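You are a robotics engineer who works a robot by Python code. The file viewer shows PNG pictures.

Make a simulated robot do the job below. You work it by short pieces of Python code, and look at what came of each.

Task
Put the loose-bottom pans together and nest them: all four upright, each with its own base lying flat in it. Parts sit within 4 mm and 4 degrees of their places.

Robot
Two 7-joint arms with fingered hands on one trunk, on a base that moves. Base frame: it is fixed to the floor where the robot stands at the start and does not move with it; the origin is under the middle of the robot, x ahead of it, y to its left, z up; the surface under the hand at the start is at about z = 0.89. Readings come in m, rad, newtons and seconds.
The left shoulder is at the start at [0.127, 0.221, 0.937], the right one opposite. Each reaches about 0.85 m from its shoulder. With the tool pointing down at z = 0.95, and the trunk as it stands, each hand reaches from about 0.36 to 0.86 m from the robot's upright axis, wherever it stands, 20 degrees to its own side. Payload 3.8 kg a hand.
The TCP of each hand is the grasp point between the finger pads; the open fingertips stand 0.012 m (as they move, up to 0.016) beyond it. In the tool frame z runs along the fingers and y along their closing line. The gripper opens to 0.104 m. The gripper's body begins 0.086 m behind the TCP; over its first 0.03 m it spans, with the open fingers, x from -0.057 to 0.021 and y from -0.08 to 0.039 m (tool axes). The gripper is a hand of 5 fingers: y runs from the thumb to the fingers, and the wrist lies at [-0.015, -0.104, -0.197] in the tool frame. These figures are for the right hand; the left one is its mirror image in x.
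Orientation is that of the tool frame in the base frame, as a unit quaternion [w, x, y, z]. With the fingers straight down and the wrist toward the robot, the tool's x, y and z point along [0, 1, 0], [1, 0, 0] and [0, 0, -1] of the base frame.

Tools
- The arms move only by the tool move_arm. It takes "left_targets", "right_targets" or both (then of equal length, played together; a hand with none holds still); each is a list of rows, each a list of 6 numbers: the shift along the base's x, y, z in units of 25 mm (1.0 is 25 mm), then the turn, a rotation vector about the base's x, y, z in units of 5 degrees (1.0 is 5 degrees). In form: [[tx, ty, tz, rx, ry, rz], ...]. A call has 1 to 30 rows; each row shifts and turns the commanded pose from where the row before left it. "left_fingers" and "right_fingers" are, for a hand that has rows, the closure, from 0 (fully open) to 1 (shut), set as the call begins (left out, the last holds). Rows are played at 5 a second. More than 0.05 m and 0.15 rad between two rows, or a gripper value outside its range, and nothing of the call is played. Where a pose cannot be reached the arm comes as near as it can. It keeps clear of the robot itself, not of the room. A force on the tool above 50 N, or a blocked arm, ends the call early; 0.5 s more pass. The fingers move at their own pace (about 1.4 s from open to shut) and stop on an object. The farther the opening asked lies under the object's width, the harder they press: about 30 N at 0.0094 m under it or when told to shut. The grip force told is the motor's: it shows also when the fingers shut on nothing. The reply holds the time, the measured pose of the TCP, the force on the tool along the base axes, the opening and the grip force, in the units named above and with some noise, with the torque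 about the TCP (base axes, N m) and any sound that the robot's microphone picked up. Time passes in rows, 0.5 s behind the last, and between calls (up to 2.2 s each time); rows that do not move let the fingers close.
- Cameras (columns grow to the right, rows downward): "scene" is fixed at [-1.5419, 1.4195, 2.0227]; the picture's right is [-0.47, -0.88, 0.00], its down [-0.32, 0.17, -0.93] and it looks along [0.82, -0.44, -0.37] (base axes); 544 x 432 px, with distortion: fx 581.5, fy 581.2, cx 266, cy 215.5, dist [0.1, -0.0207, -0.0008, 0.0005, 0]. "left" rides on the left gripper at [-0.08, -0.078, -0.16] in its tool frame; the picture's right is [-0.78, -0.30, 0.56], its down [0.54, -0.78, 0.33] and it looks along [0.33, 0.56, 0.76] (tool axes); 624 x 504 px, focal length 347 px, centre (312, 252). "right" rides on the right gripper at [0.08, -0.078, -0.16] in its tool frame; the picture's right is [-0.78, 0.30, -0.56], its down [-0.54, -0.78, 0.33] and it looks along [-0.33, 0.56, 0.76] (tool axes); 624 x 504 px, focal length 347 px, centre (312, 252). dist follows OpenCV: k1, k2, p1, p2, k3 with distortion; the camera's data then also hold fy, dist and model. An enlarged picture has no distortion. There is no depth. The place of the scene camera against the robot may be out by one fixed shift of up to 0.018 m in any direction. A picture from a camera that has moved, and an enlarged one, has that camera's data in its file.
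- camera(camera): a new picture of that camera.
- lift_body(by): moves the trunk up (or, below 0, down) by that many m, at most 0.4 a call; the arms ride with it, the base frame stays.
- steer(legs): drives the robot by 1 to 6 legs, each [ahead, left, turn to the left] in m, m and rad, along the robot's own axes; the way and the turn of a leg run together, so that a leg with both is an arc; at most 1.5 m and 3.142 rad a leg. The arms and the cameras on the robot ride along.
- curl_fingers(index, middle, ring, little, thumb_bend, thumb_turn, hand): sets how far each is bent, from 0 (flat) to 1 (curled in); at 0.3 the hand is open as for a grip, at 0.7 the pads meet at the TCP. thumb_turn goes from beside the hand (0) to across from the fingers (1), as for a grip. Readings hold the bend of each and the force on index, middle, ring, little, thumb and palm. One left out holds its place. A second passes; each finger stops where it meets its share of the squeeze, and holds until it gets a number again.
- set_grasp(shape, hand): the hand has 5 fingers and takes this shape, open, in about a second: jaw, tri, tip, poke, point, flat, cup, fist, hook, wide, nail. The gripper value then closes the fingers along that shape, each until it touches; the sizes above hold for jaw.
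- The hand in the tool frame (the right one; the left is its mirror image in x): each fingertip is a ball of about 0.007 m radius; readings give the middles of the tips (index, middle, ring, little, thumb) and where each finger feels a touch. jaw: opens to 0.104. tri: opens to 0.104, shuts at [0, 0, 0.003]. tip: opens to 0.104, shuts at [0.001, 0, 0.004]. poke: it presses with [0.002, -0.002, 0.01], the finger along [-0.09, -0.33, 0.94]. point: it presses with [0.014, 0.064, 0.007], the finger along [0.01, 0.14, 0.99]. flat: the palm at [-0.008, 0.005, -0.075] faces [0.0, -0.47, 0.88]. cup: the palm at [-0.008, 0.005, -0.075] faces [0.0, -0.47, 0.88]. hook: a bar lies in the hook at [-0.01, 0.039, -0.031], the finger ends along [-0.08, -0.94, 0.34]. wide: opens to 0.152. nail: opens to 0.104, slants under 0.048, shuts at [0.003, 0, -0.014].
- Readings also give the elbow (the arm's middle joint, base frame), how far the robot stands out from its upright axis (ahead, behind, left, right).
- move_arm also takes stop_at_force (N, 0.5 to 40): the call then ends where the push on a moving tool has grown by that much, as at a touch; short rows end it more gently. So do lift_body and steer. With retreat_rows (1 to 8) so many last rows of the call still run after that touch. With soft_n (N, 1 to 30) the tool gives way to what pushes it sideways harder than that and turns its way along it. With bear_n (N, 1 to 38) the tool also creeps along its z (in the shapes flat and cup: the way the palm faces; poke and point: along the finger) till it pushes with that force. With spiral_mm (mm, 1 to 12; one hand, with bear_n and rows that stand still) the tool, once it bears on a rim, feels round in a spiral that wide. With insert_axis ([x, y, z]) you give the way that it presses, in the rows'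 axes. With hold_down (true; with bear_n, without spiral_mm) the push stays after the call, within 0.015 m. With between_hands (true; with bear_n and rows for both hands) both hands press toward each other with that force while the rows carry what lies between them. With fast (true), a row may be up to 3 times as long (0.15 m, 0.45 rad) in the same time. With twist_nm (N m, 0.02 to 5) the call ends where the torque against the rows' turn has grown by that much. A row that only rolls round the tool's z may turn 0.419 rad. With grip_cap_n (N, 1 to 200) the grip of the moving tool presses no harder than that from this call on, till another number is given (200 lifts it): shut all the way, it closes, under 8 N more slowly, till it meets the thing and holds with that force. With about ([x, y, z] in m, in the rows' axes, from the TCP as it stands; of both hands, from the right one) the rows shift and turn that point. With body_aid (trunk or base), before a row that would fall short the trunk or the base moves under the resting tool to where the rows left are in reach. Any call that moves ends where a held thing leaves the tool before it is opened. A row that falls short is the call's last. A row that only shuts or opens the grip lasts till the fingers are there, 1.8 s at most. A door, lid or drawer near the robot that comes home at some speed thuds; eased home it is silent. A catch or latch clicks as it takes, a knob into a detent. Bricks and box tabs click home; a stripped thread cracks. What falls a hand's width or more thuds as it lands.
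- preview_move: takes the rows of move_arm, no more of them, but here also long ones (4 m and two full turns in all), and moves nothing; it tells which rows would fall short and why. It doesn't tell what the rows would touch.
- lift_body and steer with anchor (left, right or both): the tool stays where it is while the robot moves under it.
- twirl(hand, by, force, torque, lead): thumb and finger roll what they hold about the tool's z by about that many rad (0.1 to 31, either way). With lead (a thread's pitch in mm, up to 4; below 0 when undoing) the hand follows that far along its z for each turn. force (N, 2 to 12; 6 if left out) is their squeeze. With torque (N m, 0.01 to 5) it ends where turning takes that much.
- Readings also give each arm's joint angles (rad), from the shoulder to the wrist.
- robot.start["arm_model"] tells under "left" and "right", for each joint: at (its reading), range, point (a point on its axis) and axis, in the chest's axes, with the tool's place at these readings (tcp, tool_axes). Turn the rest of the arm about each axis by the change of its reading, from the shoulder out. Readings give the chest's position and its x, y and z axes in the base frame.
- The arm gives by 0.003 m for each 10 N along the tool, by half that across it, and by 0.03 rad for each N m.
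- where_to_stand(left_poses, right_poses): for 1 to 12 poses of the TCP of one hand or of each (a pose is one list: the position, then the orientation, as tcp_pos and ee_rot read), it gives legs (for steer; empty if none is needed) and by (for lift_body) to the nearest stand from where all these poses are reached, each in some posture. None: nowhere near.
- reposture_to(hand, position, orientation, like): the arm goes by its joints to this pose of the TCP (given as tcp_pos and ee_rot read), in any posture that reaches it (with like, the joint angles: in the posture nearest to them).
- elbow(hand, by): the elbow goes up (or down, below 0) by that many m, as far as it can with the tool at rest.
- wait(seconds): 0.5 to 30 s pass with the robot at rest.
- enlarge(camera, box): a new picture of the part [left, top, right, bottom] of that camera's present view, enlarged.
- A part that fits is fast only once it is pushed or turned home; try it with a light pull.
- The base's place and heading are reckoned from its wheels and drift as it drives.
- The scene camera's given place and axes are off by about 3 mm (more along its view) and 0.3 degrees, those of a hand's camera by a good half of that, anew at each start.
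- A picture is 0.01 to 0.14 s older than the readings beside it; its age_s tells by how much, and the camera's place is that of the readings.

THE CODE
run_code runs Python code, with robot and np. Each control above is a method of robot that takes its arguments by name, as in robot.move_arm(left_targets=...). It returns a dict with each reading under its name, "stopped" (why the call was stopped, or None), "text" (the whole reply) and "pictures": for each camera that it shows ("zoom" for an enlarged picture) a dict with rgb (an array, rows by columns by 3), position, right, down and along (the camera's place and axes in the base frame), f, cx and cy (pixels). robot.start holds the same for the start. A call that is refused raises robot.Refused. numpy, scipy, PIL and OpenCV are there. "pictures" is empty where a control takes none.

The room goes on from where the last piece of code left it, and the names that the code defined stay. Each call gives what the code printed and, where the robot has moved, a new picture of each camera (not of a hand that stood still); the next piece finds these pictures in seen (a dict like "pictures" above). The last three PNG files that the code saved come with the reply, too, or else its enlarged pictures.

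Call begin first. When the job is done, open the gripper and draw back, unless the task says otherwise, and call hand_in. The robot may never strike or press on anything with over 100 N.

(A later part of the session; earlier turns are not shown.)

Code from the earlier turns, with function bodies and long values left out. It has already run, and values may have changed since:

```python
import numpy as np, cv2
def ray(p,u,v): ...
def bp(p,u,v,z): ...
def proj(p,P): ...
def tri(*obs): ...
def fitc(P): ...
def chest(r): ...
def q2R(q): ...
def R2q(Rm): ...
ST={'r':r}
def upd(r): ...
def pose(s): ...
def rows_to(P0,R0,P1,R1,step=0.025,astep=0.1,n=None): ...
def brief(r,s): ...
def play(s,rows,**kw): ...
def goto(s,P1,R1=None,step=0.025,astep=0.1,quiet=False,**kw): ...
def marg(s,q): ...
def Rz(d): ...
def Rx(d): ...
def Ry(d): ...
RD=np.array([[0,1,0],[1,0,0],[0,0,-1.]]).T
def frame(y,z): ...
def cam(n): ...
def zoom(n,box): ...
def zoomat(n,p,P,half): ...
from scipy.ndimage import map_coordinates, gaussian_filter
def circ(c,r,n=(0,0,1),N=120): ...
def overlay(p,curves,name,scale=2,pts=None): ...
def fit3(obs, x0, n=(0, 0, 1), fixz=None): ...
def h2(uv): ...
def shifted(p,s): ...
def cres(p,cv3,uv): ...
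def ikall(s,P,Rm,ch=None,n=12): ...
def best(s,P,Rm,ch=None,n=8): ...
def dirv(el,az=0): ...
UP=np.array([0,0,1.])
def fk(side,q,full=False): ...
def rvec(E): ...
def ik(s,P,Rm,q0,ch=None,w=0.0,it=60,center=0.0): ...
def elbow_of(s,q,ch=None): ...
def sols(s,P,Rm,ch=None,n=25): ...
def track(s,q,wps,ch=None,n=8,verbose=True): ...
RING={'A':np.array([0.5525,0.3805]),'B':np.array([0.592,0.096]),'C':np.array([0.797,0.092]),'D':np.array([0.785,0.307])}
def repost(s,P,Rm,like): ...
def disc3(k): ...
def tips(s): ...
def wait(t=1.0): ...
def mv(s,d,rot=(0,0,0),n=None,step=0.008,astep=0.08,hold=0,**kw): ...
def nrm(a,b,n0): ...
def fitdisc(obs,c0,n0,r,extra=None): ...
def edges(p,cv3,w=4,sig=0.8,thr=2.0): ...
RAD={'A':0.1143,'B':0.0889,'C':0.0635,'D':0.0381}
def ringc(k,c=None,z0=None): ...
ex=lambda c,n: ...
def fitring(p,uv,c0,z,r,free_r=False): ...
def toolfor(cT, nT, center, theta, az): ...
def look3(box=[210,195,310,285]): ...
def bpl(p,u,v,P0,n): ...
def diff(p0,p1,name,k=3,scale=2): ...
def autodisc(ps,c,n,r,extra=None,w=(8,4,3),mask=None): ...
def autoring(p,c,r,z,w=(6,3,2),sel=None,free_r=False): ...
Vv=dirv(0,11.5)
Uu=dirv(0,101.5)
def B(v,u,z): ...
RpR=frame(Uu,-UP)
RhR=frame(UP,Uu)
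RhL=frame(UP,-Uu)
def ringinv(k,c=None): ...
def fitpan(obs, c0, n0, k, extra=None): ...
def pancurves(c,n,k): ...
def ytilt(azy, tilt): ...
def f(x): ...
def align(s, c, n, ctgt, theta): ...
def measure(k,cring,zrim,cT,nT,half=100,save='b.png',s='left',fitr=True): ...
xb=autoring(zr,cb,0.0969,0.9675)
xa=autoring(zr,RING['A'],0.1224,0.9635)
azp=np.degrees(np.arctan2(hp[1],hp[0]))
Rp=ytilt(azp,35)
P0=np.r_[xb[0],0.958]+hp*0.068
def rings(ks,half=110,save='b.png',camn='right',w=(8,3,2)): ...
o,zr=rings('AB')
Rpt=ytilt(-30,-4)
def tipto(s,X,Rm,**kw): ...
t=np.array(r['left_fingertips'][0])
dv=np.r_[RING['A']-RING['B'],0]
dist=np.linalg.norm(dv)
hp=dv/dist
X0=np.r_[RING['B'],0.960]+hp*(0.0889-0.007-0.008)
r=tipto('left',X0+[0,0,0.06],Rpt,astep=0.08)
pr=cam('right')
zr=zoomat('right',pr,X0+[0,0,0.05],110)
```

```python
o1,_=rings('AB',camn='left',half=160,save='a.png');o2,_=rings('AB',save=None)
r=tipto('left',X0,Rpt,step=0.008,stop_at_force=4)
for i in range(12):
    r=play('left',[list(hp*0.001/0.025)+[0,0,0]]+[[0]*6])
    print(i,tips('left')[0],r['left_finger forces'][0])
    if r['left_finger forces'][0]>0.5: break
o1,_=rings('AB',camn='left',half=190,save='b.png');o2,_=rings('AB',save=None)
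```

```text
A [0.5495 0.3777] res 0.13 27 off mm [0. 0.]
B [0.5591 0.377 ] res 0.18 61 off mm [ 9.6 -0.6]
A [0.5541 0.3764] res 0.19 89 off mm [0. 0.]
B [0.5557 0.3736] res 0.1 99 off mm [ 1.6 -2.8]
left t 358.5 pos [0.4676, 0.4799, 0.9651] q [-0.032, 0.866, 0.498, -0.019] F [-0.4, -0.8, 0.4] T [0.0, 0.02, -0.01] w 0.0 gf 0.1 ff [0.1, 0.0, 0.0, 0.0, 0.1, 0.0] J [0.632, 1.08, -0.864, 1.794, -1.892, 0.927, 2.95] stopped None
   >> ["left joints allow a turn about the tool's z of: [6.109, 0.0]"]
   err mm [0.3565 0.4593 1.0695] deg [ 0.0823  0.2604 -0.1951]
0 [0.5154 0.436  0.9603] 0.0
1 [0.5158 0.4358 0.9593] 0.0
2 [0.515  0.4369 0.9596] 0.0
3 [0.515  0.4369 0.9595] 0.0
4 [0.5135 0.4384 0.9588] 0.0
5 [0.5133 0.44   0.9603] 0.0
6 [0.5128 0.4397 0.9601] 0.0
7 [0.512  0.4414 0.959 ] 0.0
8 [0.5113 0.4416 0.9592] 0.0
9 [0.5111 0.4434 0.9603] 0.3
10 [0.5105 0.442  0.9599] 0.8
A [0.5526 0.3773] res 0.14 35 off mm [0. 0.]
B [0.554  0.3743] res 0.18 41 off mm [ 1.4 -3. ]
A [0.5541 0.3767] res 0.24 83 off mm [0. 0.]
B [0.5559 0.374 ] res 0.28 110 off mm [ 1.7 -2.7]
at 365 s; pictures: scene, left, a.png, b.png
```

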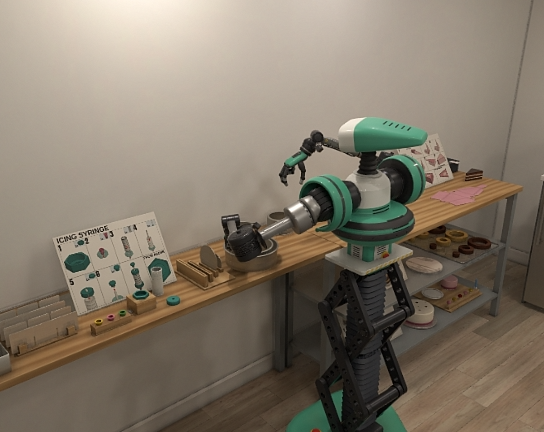

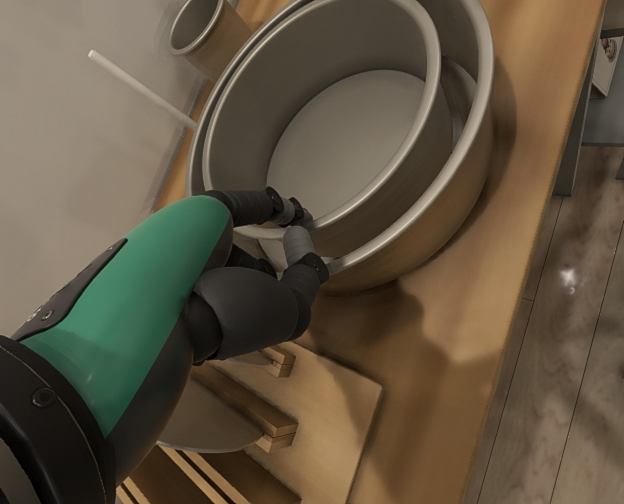

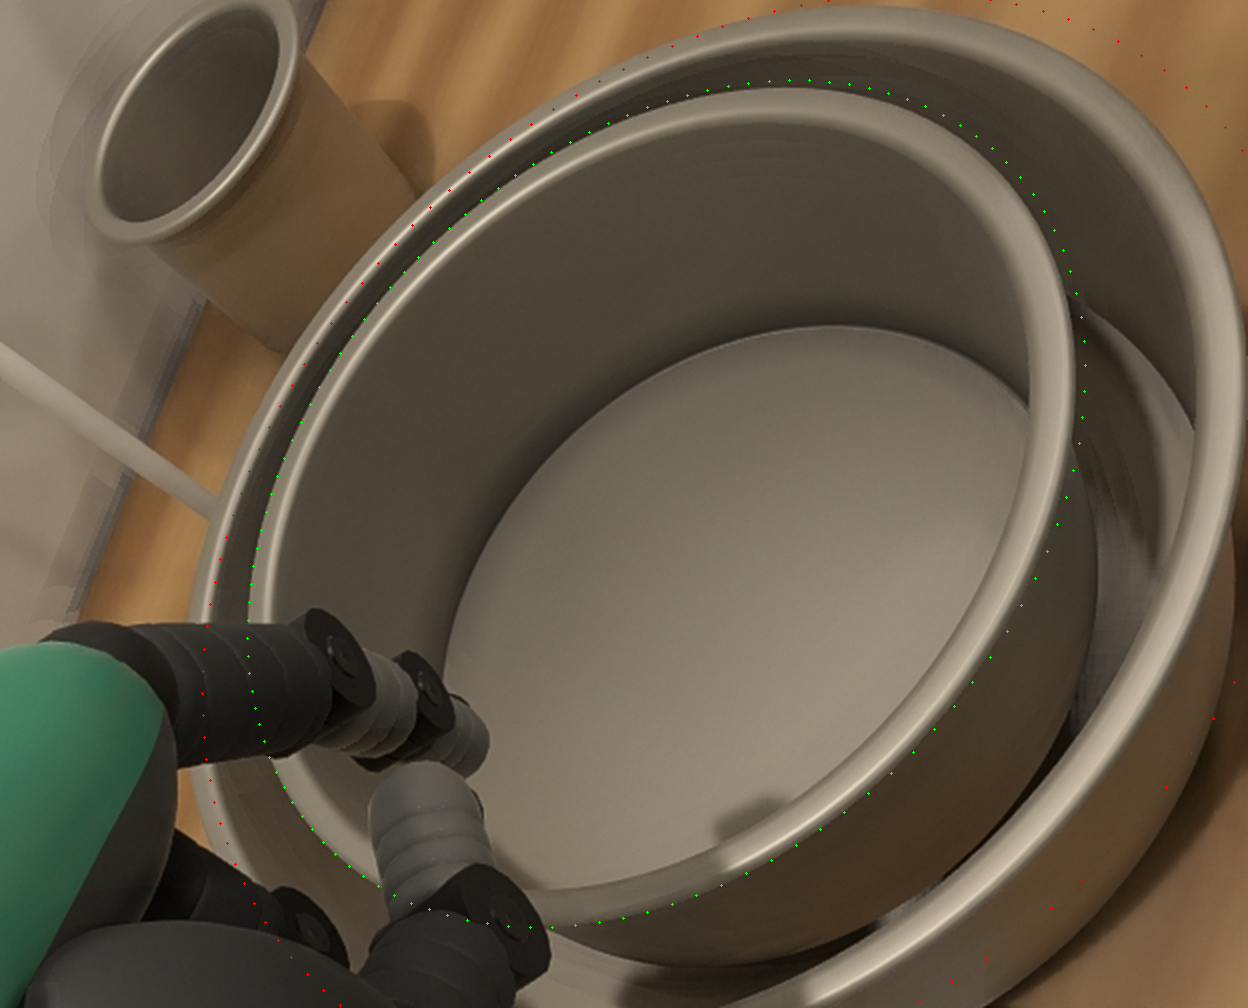

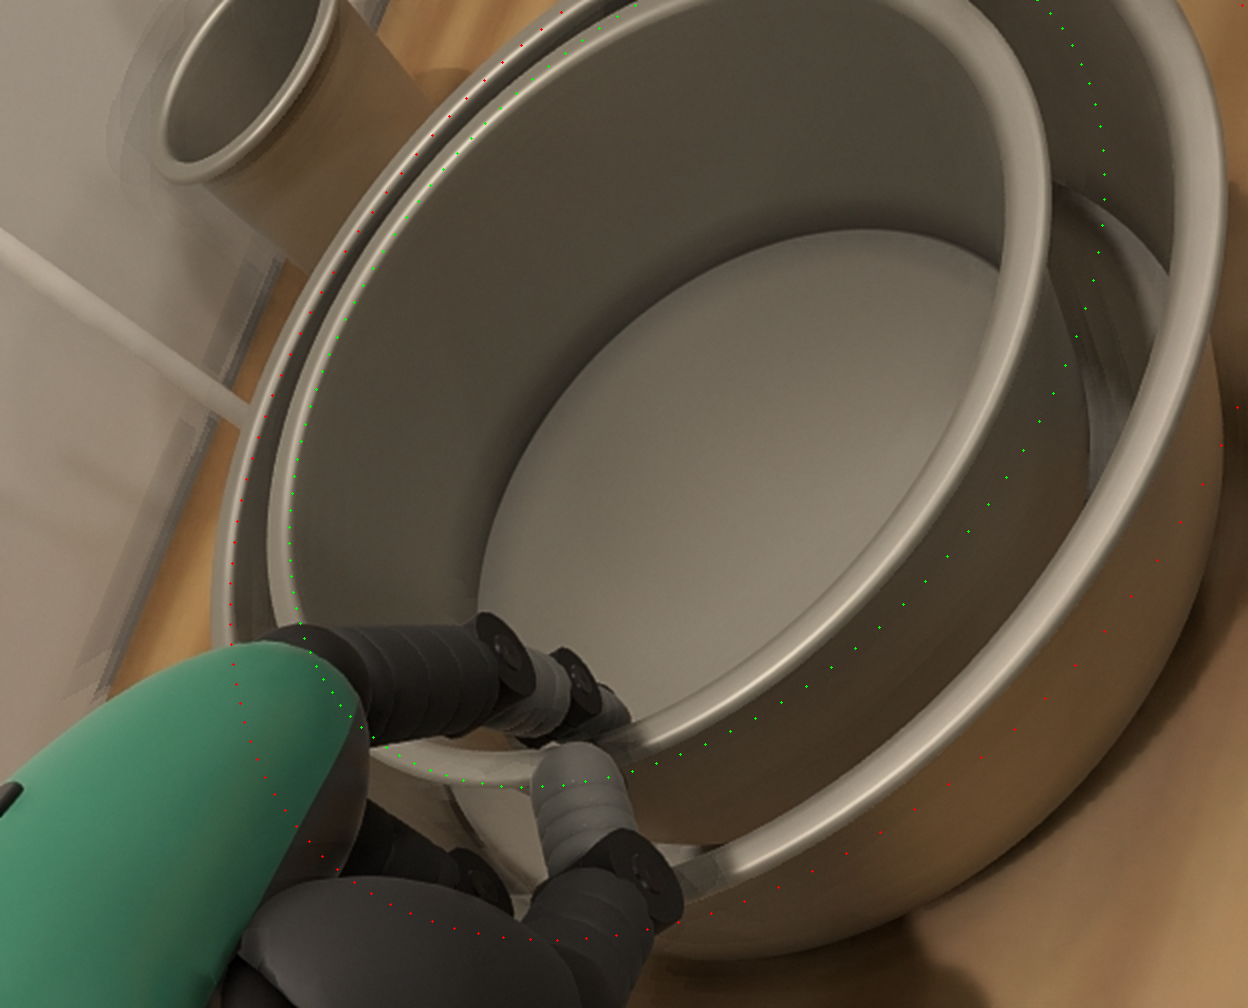

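```python
def gradim(p,sig=1.0):
    im=np.array(p['rgb']).astype(float);im=np.stack([gaussian_filter(im[...,k],sig) for k in range(3)],-1)
    return im.mean(-1),im[...,0]-im[...,2]
def coarse(p,c0,rout,z,R=0.012,st=0.001):
    # the flange is a bright grey band between rout-0.008 and rout: search its centre on a grid
    g,sat=gradim(p);H,W=g.shape;best=None
    t=np.linspace(0,2*np.pi,72,endpoint=False);U=np.c_[np.cos(t),np.sin(t),0*t]
    def samp(c,rr,im):
        uv=proj(p,np.r_[c,z]+U*rr);ok=(uv[:,0]>1)&(uv[:,0]<W-2)&(uv[:,1]>1)&(uv[:,1]<H-2)
        return np.where(ok,map_coordinates(im,[uv[:,1],uv[:,0]],order=1,mode='nearest'),np.nan)
    sc=g-0.8*sat
    for dx in np.arange(-R,R+1e-6,st):
        for dy in np.arange(-R,R+1e-6,st):
            c=np.array(c0[:2])+[dx,dy]
            a=(samp(c,rout-0.002,sc)+samp(c,rout-0.0055,sc))/2;o_=samp(c,rout+0.002,sc);i_=samp(c,rout-0.0105,sc)
            v=np.nanmean(np.clip(a-o_,-25,25)+np.clip(a-i_,-25,25))
            if best is None or v>best[0]:best=(v,c)
    return best[1]
def rings(ks,half=110,save='b.png',camn='right',w=(4,2,2),R=0.012):
    p=cam(camn);z=zoomat(camn,p,np.r_[RING['A'],0.96],half);out={};cv=[]
    for k in ks:
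        zz=0.9635+0.004*'ABCD'.index(k);c0=coarse(z,RING[k],RAD[k]+0.008,zz,R=R)
        x=autoring(z,c0,RAD[k]+0.008,zz,w=w);out[k]=x[0];cv.append(circ(np.r_[x[0],zz],RAD[k]+0.008))
        print(camn,k,x[0],'res',round(x[2],2),x[3],'off mm',np.round((x[0]-out[ks[0]])*1000,1))
    if save:overlay(z,cv,save)
    return out,z
r=mv('left',hp*0.0035,n=4,hold=1)
r=mv('left',-hp*0.008,n=3)
r=mv('left',[0,0,0.07],step=0.015)
o1,_=rings('AB',camn='left',half=175,save='a.png');o2,_=rings('AB')
```

```text
left t 365.9 pos [0.4603, 0.4898, 0.964] q [-0.032, 0.867, 0.497, -0.018] F [0.9, -1.0, -0.6] T [-0.02, -0.01, -0.04] w 0.0 gf 0.1 ff [1.0, 0.1, 0.0, 0.0, 0.0, 0.0] J [0.607, 1.119, -0.853, 1.803, -1.859, 0.906, 2.92] stopped None
   >> ["left joints allow a turn about the tool's z of: [6.109, 0.0]"]
left t 366.7 pos [0.4659, 0.4836, 0.9648] q [-0.033, 0.866, 0.498, -0.018] F [0.4, -0.2, -0.3] T [0.02, -0.01, 0.01] w 0.0 gf 0.1 ff [0.0, 0.0, 0.0, 0.0, 0.0, 0.0] J [0.62, 1.098, -0.857, 1.801, -1.88, 0.92, 2.939] stopped None
   >> ["left joints allow a turn about the tool's z of: [6.109, 0.0]"]
left t 368.1 pos [0.4648, 0.4837, 1.0351] q [-0.032, 0.866, 0.498, -0.018] F [0.2, 0.0, -1.0] T [0.0, 0.02, 0.04] w 0.0 gf 0.1 ff [0.0, 0.1, 0.0, 0.1, 0.1, 0.1] J [0.703, 1.147, -0.789, 1.888, -1.81, 1.058, 2.988] stopped None
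   >> ["left joints allow a turn about the tool's z of: [6.109, 0.0]"]
left A [0.5608 0.3784] res 0.16 89 off mm [0. 0.]
left B [0.5599 0.3802] res 0.15 87 off mm [-0.9  1.8]
right A [0.5541 0.3764] res 0.22 91 off mm [0. 0.]
right B [0.5532 0.377 ] res 0.12 93 off mm [-0.9  0.6]
at 368 s; pictures: scene, left, a.png, b.png
```

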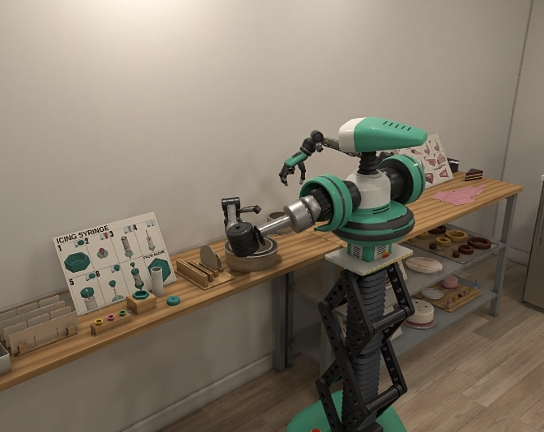

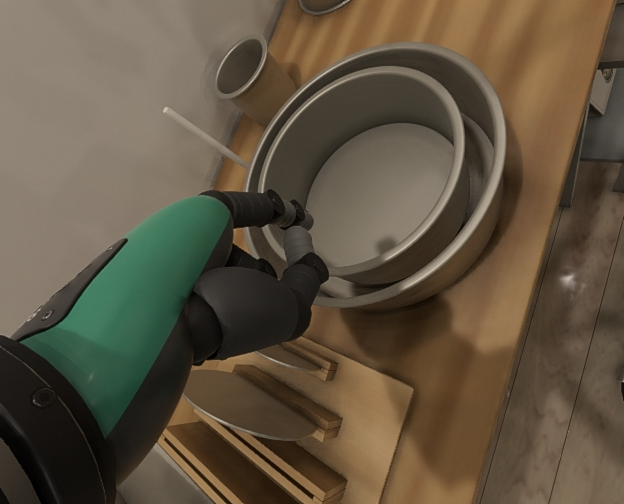

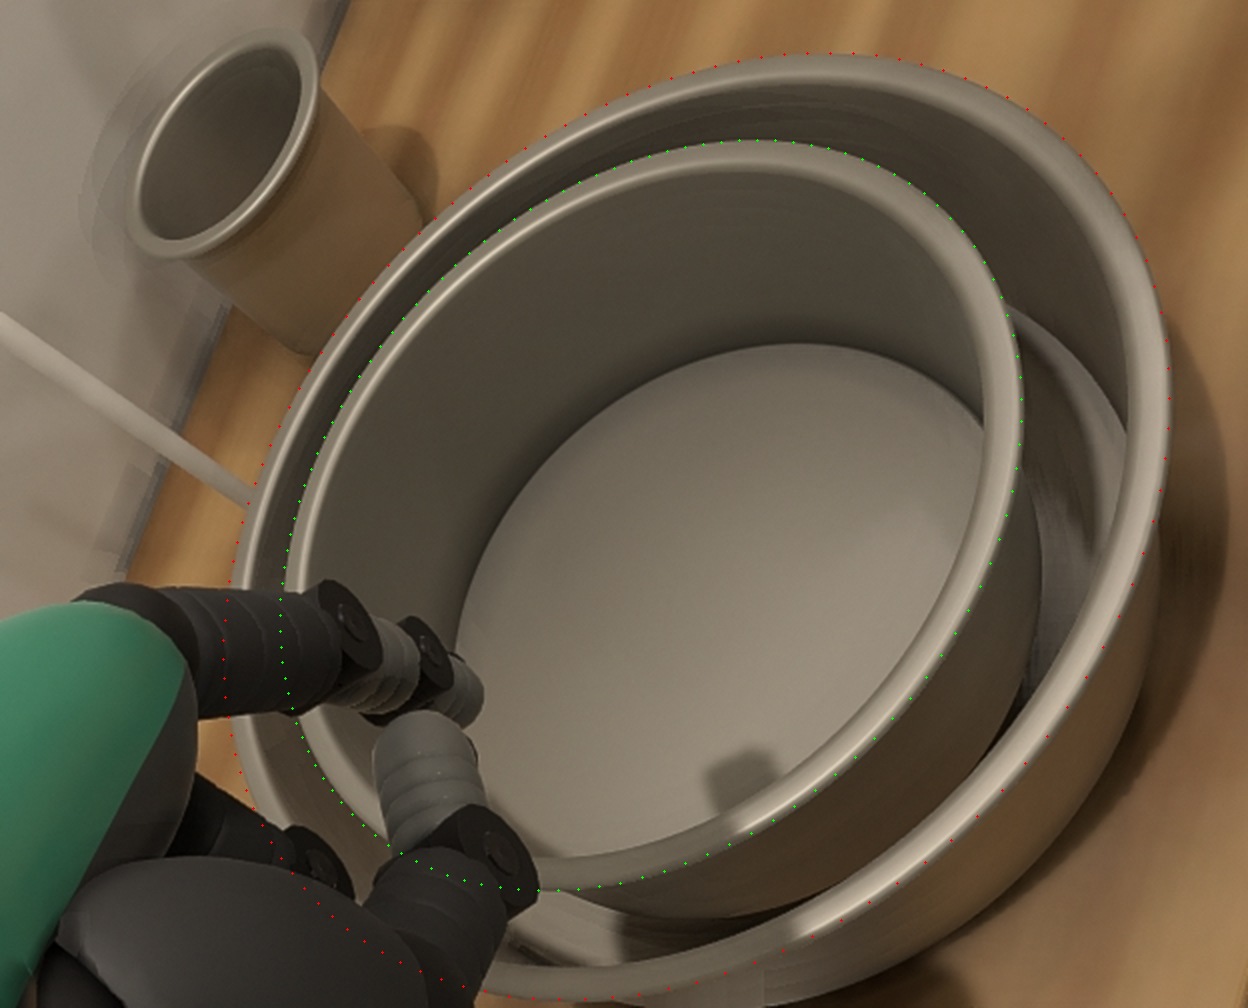

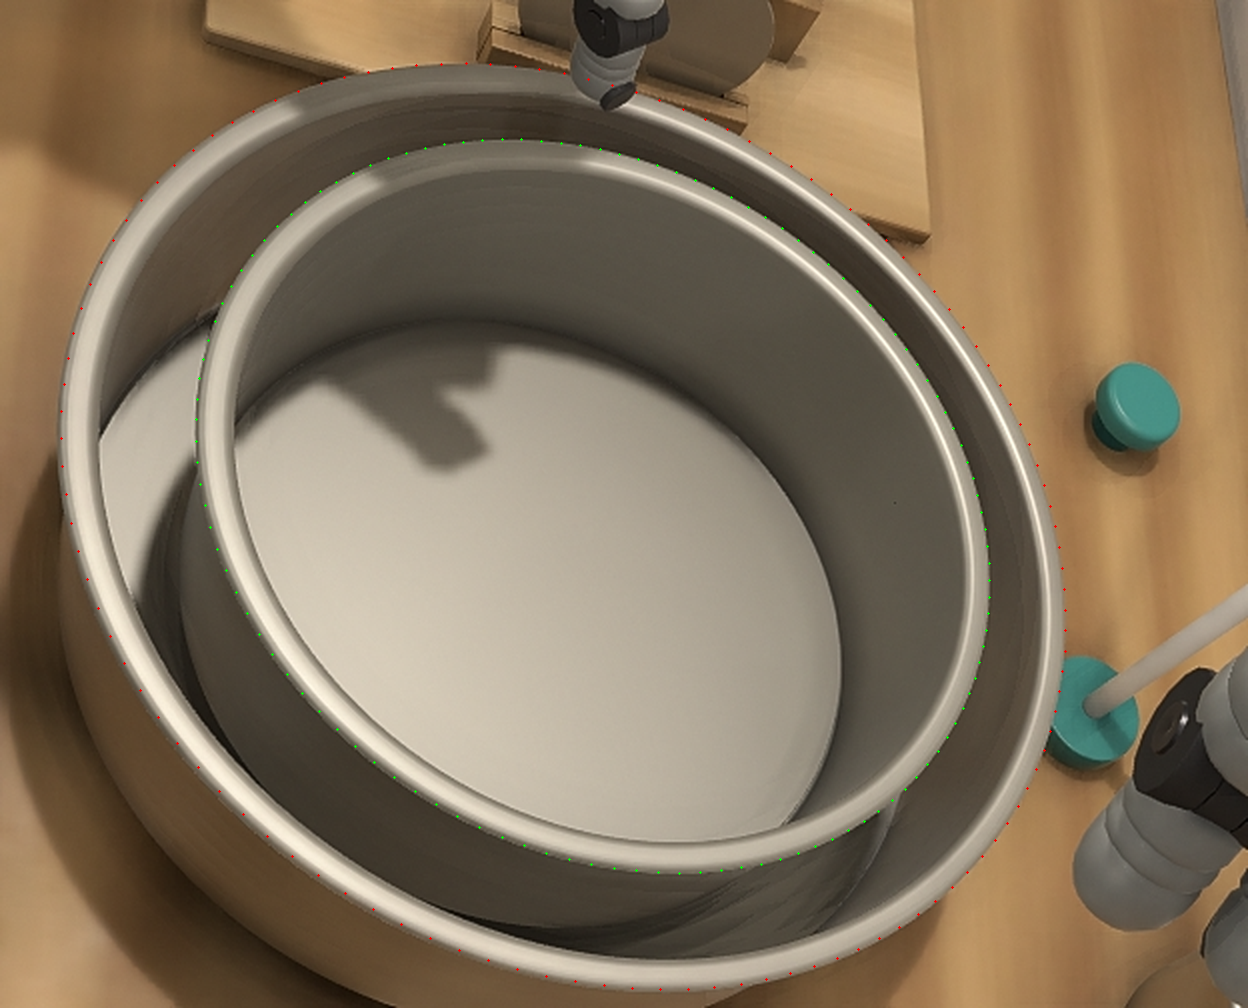

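```python
RING.update(o2)
r=goto('left',B(0.56,0.40,1.2),ytilt(-40,15),quiet=True);brief(r,'left')
r=upd(robot.set_grasp(shape='point',hand='right'));tR=np.array(r['right_fingertips'][0]);print(r['right_fingertips'])
cC=np.r_[RING['C'],0];Rd=ytilt(35,5)
X0=cC-Vv*0.030+UP*0.953;X1=B(0.555,-0.04,0.953)
wr=[(B(0.62,-0.12,1.15),ytilt(60,0)),(X0+[0,0,0.07]-Rd@tR,Rd),(X0-Rd@tR,Rd),(X1-Rd@tR,Rd)]
track('right',np.array(ST['r']['right_joint angles']),wr,n=12)
for q in sols('right',*wr[1]): print(np.round(q,2))
```

```text
left t 370.0 pos [0.4685, 0.5023, 1.1998] q [0.117, 0.899, 0.419, 0.055] F [-0.3, -0.3, 0.5] T [-0.02, 0.0, 0.02] w 0.0 gf 0.0 ff [0.0, 0.1, 0.0, 0.0, 0.0, 0.0] J [0.737, 1.33, -0.51, 1.885, -1.258, 1.031, 2.62] stopped None
   >> ["left joints allow a turn about the tool's z of: [5.76, -0.175]"]
[[0.0142, 0.0669, -0.0018], [-0.0103, -0.0069, -0.0561], [-0.0247, -0.01, -0.0598], [-0.0378, -0.0114, -0.0618], [0.0186, 0.0339, -0.0283]]
    [ 1.39  1.1  -1.26  1.6  -1.42  1.11  2.74] marg 0.07 err 0.0 jump 0.04 elb [ 0.3224 -0.2755  1.3034]
    [ 0.71  0.56 -0.46  1.32 -2.29  1.08  2.96] marg 0.03 err 0.0001 jump 0.31 elb [ 0.3296 -0.1673  1.1478]
    [ 0.61  0.4  -0.3   1.19 -2.41  1.    2.79] marg 0.06 err 0.0 jump 0.03 elb [ 0.3136 -0.1331  1.116 ]
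    [-0.18  0.2   0.09  2.13 -2.66  1.26  2.78] marg 0.13 err 0.0 jump 0.11 elb [ 0.1065 -0.1278  1.0387]
[ 1.13  0.84 -1.25  1.32  1.25 -0.75  0.06]
[ 0.68  0.49 -0.36  1.32  0.78 -1.13 -0.23]
[ 0.65  0.4  -0.24  1.32 -2.45  1.18  2.84]
[ 1.87 -0.31  2.45  1.32  1.96  0.82  1.4 ]
[ 1.84 -0.34  2.39  1.32 -1.14 -0.85 -1.72]
[ 1.62  0.83 -2.    1.34 -1.57  0.46 -2.97]
[ 1.91  0.64 -2.54  1.32 -0.89  0.22  2.97]
at 372 s; pictures: scene, right, left
```

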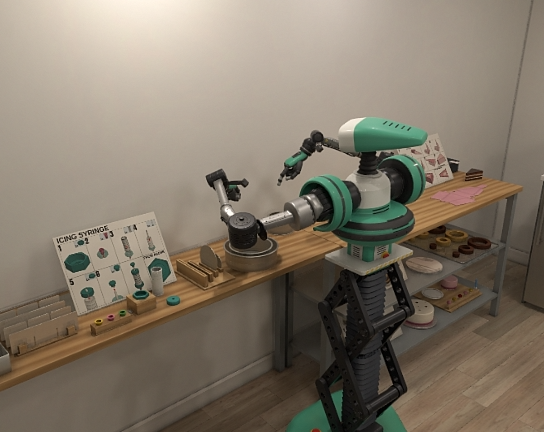

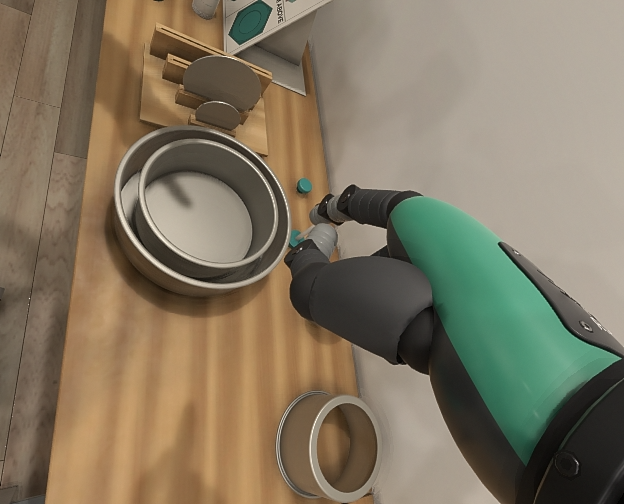

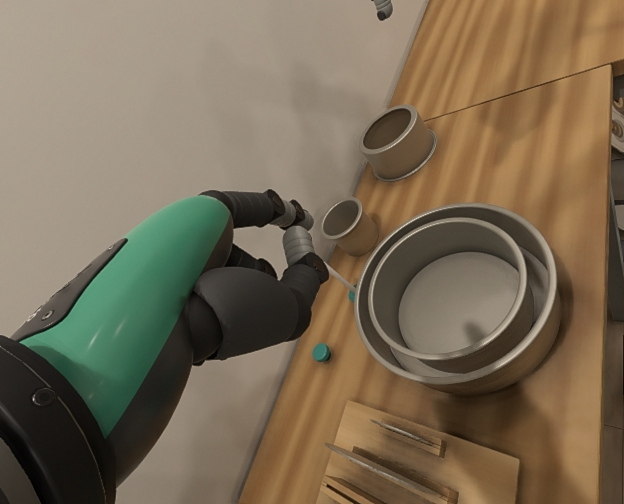

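```python
pr=seen['right'];z=zoomat('right',pr,np.r_[RING['C'],0.94],70)
x=autoring(z,RING['C'],0.0527,0.965,w=(14,5,2),free_r=True);print(x);overlay(z,ringinv('C',x[0]),'a.png',scale=1)
for azd,tl in [(55,5),(65,0)]:
    Rd=ytilt(azd,tl);print(azd)
    wr=[(B(0.62,-0.12,1.15),ytilt(65,0)),(X0+[0,0,0.07]-Rd@tR,Rd),(X0-Rd@tR,Rd),(X1-Rd@tR,Rd)]
    track('right',np.array(ST['r']['right_joint angles']),wr,n=12)
```

```text
(array([0.8026, 0.0929]), np.float64(0.05272775123712686), np.float64(0.08059622904064401), 120)
55
    [ 1.39  1.08 -1.26  1.56 -1.36  1.14  2.62] marg 0.08 err 0.0 jump 0.04 elb [ 0.3264 -0.2715  1.3033]
    [ 1.25  0.73 -1.34  0.96 -1.29  0.84  2.38] marg 0.39 err 0.0 jump 0.08 elb [ 0.3756 -0.1886  1.2535]
    [ 1.15  0.62 -1.33  0.77 -1.21  0.77  2.2 ] marg 0.63 err 0.0 jump 0.02 elb [ 0.3772 -0.1621  1.2244]
    [ 0.7   1.29 -1.17  1.94 -1.84  0.51  2.97] marg 0.03 err 0.0001 jump 0.3 elb [ 0.2501 -0.3163  1.2498]
65
    [ 1.39  1.08 -1.26  1.56 -1.36  1.14  2.62] marg 0.08 err 0.0 jump 0.04 elb [ 0.3264 -0.2715  1.3033]
    [ 1.32  0.52 -1.31  0.57 -1.24  1.08  2.07] marg 0.41 err 0.0 jump 0.17 elb [ 0.3991 -0.1295  1.2642]
    [ 1.27  0.27 -1.24  0.1  -1.18  1.08  1.77] marg 0.07 err 0.0056 jump 0.12 elb [ 0.4018 -0.0586  1.2454]
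    [ 1.16  0.32 -1.18  0.06 -1.16  1.37  1.67] marg 0.03 err 0.1597 jump 0.04 elb [ 0.3927 -0.0748  1.2187]
at 372 s; pictures: a.png
```

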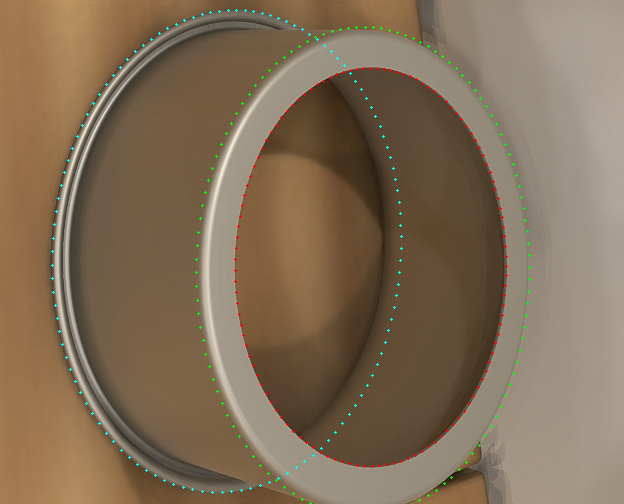

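```python
RING['C']=x[0];cC=np.r_[RING['C'],0];Rd=ytilt(52,4)
X0=cC-Vv*0.032+UP*0.956;X1=B(0.555,-0.04,0.956)
r=goto('right',B(0.62,-0.12,1.15),ytilt(62,0),quiet=True)
r=tipto('right',X0+[0,0,0.06],Rd,quiet=True)
r=tipto('right',X0,Rd,step=0.008,stop_at_force=4)
r=tipto('right',X0-Vv*0.04,Rd,step=0.005,stop_at_force=6)
pl=cam('left');z=zoomat('left',pl,np.r_[RING['C'],0.94],80);overlay(z,[],'a.png',scale=1)
```

```text
right t 378.7 pos [0.7444, 0.0289, 0.9531] q [0.009, 0.327, 0.944, 0.036] F [0.0, -0.4, 0.6] T [0.01, 0.01, -0.01] w 0.0 gf 0.1 ff [0.1, 0.0, 0.1, 0.0, 0.0, 0.0] J [1.051, 0.602, -1.068, 0.824, -1.513, 0.829, 2.365] stopped None
   >> ["right joints allow a turn about the tool's z of: [0.175, -0.175]"]
   err mm [ 0.5636 -0.4992  1.1256] deg [ 0.4189  0.1488 -0.1989]
right t 381.0 pos [0.7044, 0.0215, 0.9518] q [0.012, 0.326, 0.945, 0.032] F [0.3, -0.3, -0.1] T [-0.04, 0.02, -0.04] w 0.0 gf 0.1 ff [0.5, 0.0, 0.0, 0.0, 0.0, 0.0] J [0.972, 0.777, -1.101, 1.134, -1.576, 0.778, 2.538] stopped None
   >> ["right joints allow a turn about the tool's z of: [0.175, -0.698]"]
   err mm [-0.2394  0.0756 -0.1744] deg [-0.1312 -0.0294 -0.0698]
at 381 s; pictures: scene, right, a.png
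```

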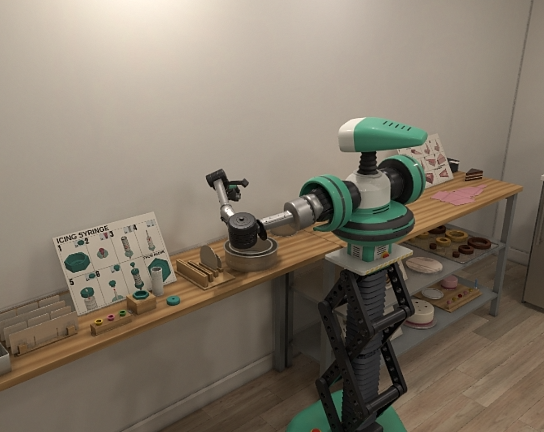

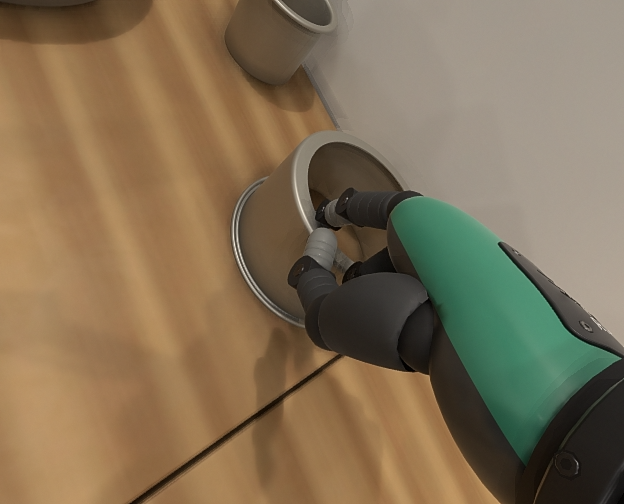

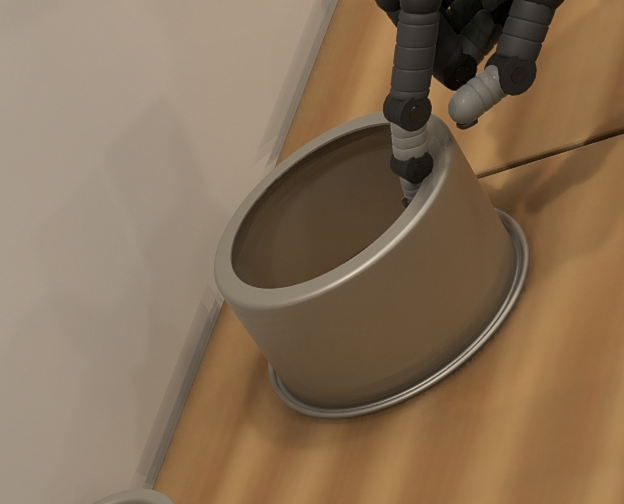

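```python
Rd2=ytilt(78,2)
r=tipto('right',X1,Rd2,step=0.008,astep=0.04)
r=mv('right',Vv*0.015,n=3)
r=mv('right',[0,0,0.08],step=0.02)
r=upd(robot.set_grasp(shape='tri',hand='right'))
RING['C']=(X1+Vv*0.046)[:2]
r=goto('right',B(0.585,-0.04,1.15),Rz(85)@RD,f=0.55)
pr=cam('right');z=zoomat('right',pr,np.r_[RING['C'],0.94],110)
x=autoring(z,RING['C'],0.0527,0.965,w=(20,6,2),free_r=True);print(x);overlay(z,ringinv('C',x[0]),'a.png',scale=1)
```

```text
right t 385.4 pos [0.5519, 0.0082, 0.9536] q [0.0, 0.105, 0.994, 0.017] F [0.3, 0.2, 0.1] T [-0.01, -0.02, 0.0] w 0.0959 gf 0.1 ff [0.5, 0.0, 0.0, 0.1, 0.0, 0.1] J [0.775, 1.119, -1.07, 1.665, -1.389, 0.871, 2.238] stopped None
   >> ["right joints allow a turn about the tool's z of: [0.349, -5.585]"]
   err mm [-0.2692  0.578  -0.3222] deg [-0.018   0.2131 -0.0564]
right t 386.5 pos [0.5659, 0.0112, 0.955] q [-0.002, 0.105, 0.994, 0.017] F [1.1, 0.7, -0.8] T [-0.01, 0.03, 0.01] w 0.0959 gf 0.0 ff [0.0, 0.0, 0.0, 0.0, 0.1, 0.0] J [0.801, 1.07, -1.068, 1.599, -1.388, 0.901, 2.22] stopped None
   >> ["right joints allow a turn about the tool's z of: [0.349, -5.585]"]
right t 388.0 pos [0.5671, 0.011, 1.033] q [0.0, 0.104, 0.994, 0.018] F [0.1, -0.7, 1.0] T [-0.01, 0.0, -0.01] w 0.0959 gf 0.1 ff [0.1, 0.0, 0.0, 0.0, 0.1, 0.0] J [0.902, 1.143, -1.011, 1.712, -1.37, 1.023, 2.339] stopped None
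   >> ["right joints allow a turn about the tool's z of: [0.349, -5.585]"]
right t 390.9 pos [0.5811, 0.0767, 1.1507] q [0.002, 0.043, 0.999, 0.002] F [0.4, 0.3, 0.3] T [0.02, 0.01, 0.02] w 0.0471 gf 0.0 ff [0.0, 0.0, 0.0, 0.0, 0.0, 0.0] J [1.199, 0.92, -1.0, 1.63, -1.398, 1.321, 2.477] stopped None
   >> ["right joints allow a turn about the tool's z of: [0.349, -5.585]"]
   err mm [-0.1307 -0.7333  0.7   ] deg [ 0.219  -0.239   0.0707]
(array([0.5971, 0.0803]), np.float64(0.05387471932070965), np.float64(0.1446026586252177), 30)
at 391 s; pictures: scene, right, a.png
```

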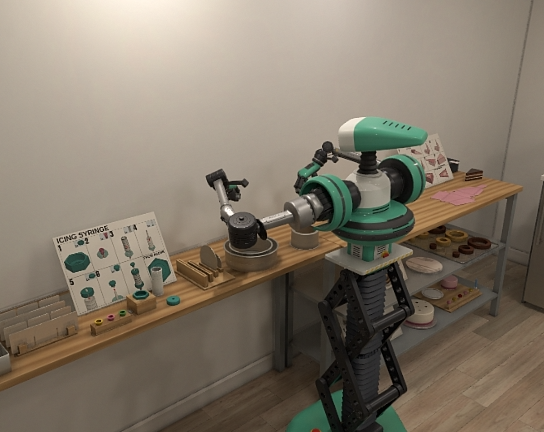

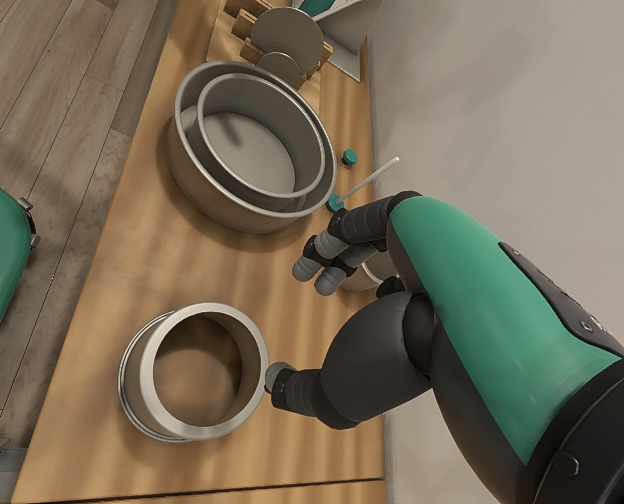

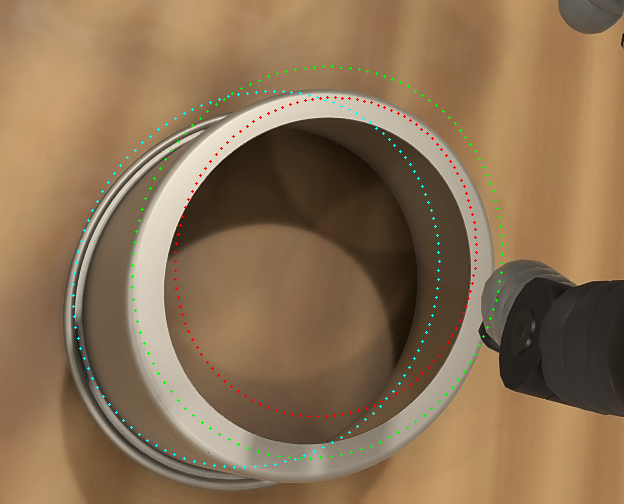

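```python
x0=fitring(z,[(164,290),(200,170),(325,118),(440,170),(471,265),(420,395),(310,444),(200,390)],RING['C'],0.965,0.0527,True);print(x0)
x=autoring(z,x0[0][:2],0.0527,0.965,w=(4,2),free_r=True);print(x)
RING['C']=x[0];cC=np.r_[RING['C'],0]
PpR=cC+Uu*0.0632+UP*(0.965-0.024)
r=goto('right',PpR+[0,0,0.055],RpR,step=0.015)
pr=cam('right');overlay(pr,ringinv('C'),'a.png',scale=1);print(autoring(pr,RING['C'],0.0527,0.965,w=(6,3,2)))
r=goto('right',PpR,RpR,step=0.008,stop_at_force=5)
r=play('right',[[0]*6]*8,f=1.0);brief(r,'right');print(r['right_fingertips'],r['right_bend'])
r=mv('right',[0,0,0.04],step=0.005,hold=4)
```

```text
(array([0.5976, 0.0728, 0.0529]), np.float64(2.8))
(array([0.5976, 0.0724]), np.float64(0.05267813468050187), np.float64(0.07820502223627274), 120)
right t 393.9 pos [0.5841, 0.1354, 0.9957] q [-0.002, -0.097, 0.995, -0.002] F [0.0, -0.4, 0.4] T [0.01, 0.01, 0.01] w 0.047 gf 0.0 ff [0.1, 0.0, 0.0, 0.0, 0.0, 0.2] J [1.045, 0.649, -1.119, 1.314, -1.44, 1.234, 2.049] stopped None
   >> ["right joints allow a turn about the tool's z of: [0.698, -1.396]"]
   err mm [-0.8759  1.1151 -0.3   ] deg [-0.2511  0.2051 -0.364 ]
(array([0.5982, 0.0712]), 0.0527, np.float64(0.15056180001343444), 67)
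right t 396.5 pos [0.5853, 0.1343, 0.9411] q [0.0, -0.101, 0.995, 0.002] F [-0.2, -1.2, -0.3] T [0.01, -0.03, 0.02] w 0.047 gf 0.1 ff [0.0, 0.1, 0.0, 0.0, 0.1, 0.0] J [0.977, 0.6, -1.136, 1.203, -1.443, 1.169, 1.93] stopped None
   >> ["right joints allow a turn about the tool's z of: [0.698, -0.873]"]
   err mm [0.3241 0.0151 0.1   ] deg [0.228  0.023  0.0922]
right t 399.7 pos [0.5853, 0.1347, 0.9407] q [0.0, -0.101, 0.995, 0.003] F [-0.2, -0.1, 0.2] T [0.08, 0.01, -0.02] w 0.0 gf 30.1 ff [13.3, 14.8, 0.1, 0.0, 27.3, 0.0] J [0.976, 0.599, -1.134, 1.201, -1.442, 1.168, 1.927] stopped None
   >> ["right joints allow a turn about the tool's z of: [0.698, -0.873]"]
[[0.0075, 0.0039, 0.0047], [-0.008, 0.0058, 0.0035], [-0.0253, -0.0061, -0.0645], [-0.0369, -0.0065, -0.0695], [-0.0003, -0.0041, 0.0015]] [0.7, 0.71, 1.0, 1.0, 0.7, 1.0]
right t 402.2 pos [0.5855, 0.1343, 0.9812] q [0.0, -0.101, 0.995, 0.003] F [-0.9, 0.7, -1.7] T [0.1, 0.01, -0.02] w 0.0 gf 29.8 ff [13.2, 14.7, 0.0, 0.0, 27.4, 0.0] J [1.023, 0.641, -1.121, 1.283, -1.433, 1.215, 2.002] stopped None
   >> ["right joints allow a turn about the tool's z of: [0.698, -1.222]"]
at 402 s; pictures: scene, right, a.png
```

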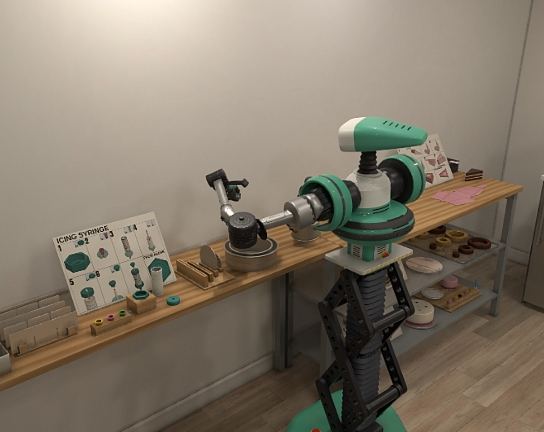

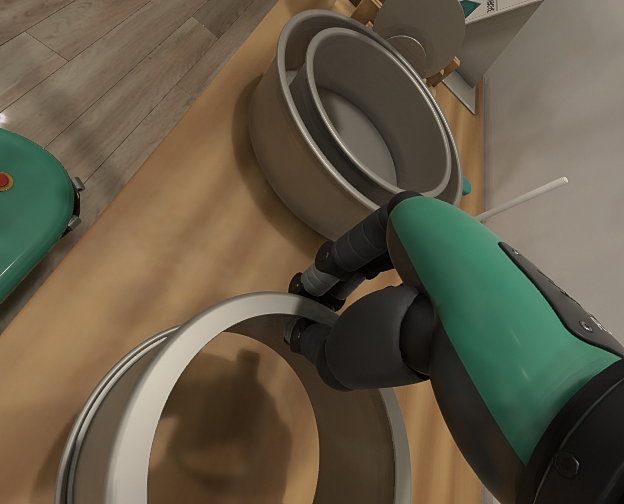

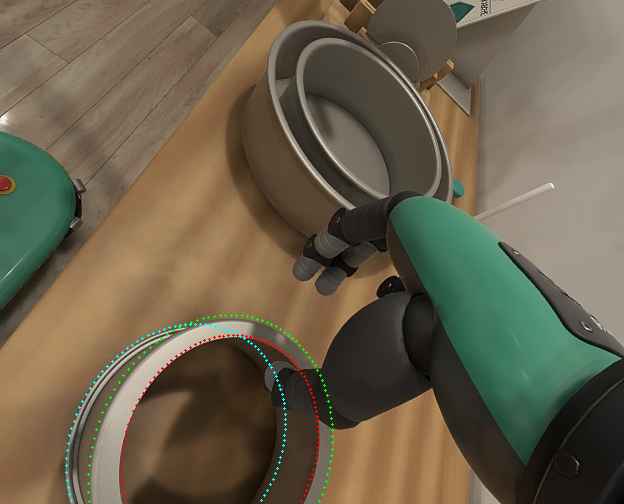

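```python
PhR=B(0.56,0.02,1.18)
wl=[(B(0.58,0.30,1.21),ytilt(-65,50)),(B(0.56,0.15,1.185),RhL),(B(0.56,0.05,1.18),RhL)]
track('right',np.array(ST['r']['right_joint angles']),[(B(0.58,0.02,1.13),RpR),(PhR,RhR),(PhR-Uu*0.07,RhR)])
track('left',np.array(ST['r']['left_joint angles']),wl)
r=goto('right',B(0.58,0.02,1.13),RpR,step=0.015,quiet=True)
r=goto('right',PhR,RhR,step=0.012,astep=0.06)
r=upd(robot.set_grasp(shape='tri',hand='left'))
for a in wl[:2]: r=goto('left',*a,astep=0.07,f=0.5)
Pr,Rr=pose('right')
r=goto('left',Pr+Rr@[0,-0.003,0.031]+Uu*0.05,RhL,step=0.012)
c0=Pr+Rr@[0,-0.0635,-0.029];n0=Rr@[0,-0.08,0.997]
pl=cam('left');pr=cam('right');overlay(pl,pancurves(c0,n0,'C')+[tips('right')],'a.png');overlay(pr,pancurves(c0,n0,'C')+[tips('left')],'b.png')
```

```text
[ 1.31  0.77 -1.19  1.52 -1.28  1.33  2.25] marg 0.67 err 0.0 jump 0.04 elb [ 0.3748 -0.1987  1.2747]
    [ 0.59  0.63 -0.67  1.23 -0.07  1.42  1.31] marg 0.59 err 0.0 jump 0.18 elb [ 0.3015 -0.1889  1.1324]
    [ 0.61  0.72 -0.65  1.12 -0.01  1.57  1.36] marg 0.44 err 0.0 jump 0.02 elb [ 0.3019 -0.2093  1.1476]
    [ 0.64  0.96 -0.49  1.6  -0.68  1.06  1.86] marg 0.48 err 0.0 jump 0.1 elb [0.1063 0.6205 1.1969]
    [ 0.53  0.37 -0.53  1.28 -0.35  1.27  1.37] marg 0.73 err 0.0 jump 0.08 elb [0.1673 0.4904 1.0972]
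    [ 0.61  0.22 -0.7   1.2  -0.32  1.15  1.23] marg 0.62 err 0.0 jump 0.02 elb [0.1992 0.4494 1.1004]
right t 410.6 pos [0.5455, 0.1291, 1.1783] q [-0.069, -0.07, 0.704, 0.704] F [0.5, 0.0, -1.8] T [-0.06, -0.01, 0.01] w 0.0 gf 30.3 ff [14.5, 13.1, 0.1, 0.0, 28.6, 0.0] J [0.503, 0.52, -0.442, 1.222, -0.272, 1.447, 1.428] stopped None
   >> ["right joints allow a turn about the tool's z of: [1.745, -4.887]"]
   err mm [ 0.7295 -2.1445 -1.7   ] deg [ 0.0081 -0.0806 -0.2239]
left t 414.4 pos [0.5082, 0.4082, 1.2081] q [0.415, 0.884, 0.193, 0.094] F [-0.6, -0.1, -0.2] T [0.02, 0.01, -0.02] w 0.0503 gf 0.0 ff [0.0, 0.1, 0.0, 0.0, 0.1, 0.0] J [0.578, 0.901, -0.38, 1.607, -0.763, 1.103, 1.899] stopped None
   >> ["left joints allow a turn about the tool's z of: [5.061, -0.873]"]
   err mm [-0.3459 -1.4108 -1.9   ] deg [-0.1923 -0.4685 -0.2076]
left t 417.1 pos [0.5189, 0.2605, 1.1845] q [0.703, 0.704, 0.073, 0.071] F [-0.2, 0.3, 0.0] T [-0.01, 0.01, 0.09] w 0.0503 gf 0.1 ff [0.0, 0.1, 0.1, 0.1, 0.0, 0.0] J [0.48, 0.3, -0.408, 1.297, -0.482, 1.297, 1.45] stopped None
   >> ["left joints allow a turn about the tool's z of: [4.712, -2.269]"]
   err mm [ 0.0474  1.8653 -0.5   ] deg [0.0644 0.1693 0.1872]
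left t 418.7 pos [0.5282, 0.2087, 1.1772] q [0.703, 0.704, 0.072, 0.07] F [-0.6, -0.6, -0.3] T [-0.03, 0.0, 0.01] w 0.0503 gf 0.0 ff [0.0, 0.0, 0.1, 0.0, 0.1, 0.1] J [0.503, 0.208, -0.473, 1.251, -0.518, 1.25, 1.386] stopped None
   >> ["left joints allow a turn about the tool's z of: [4.712, -2.443]"]
   err mm [-1.2848  0.124   2.148 ] deg [0.0644 0.1694 0.026 ]
at 419 s; pictures: scene, right, left, a.png, b.png
```

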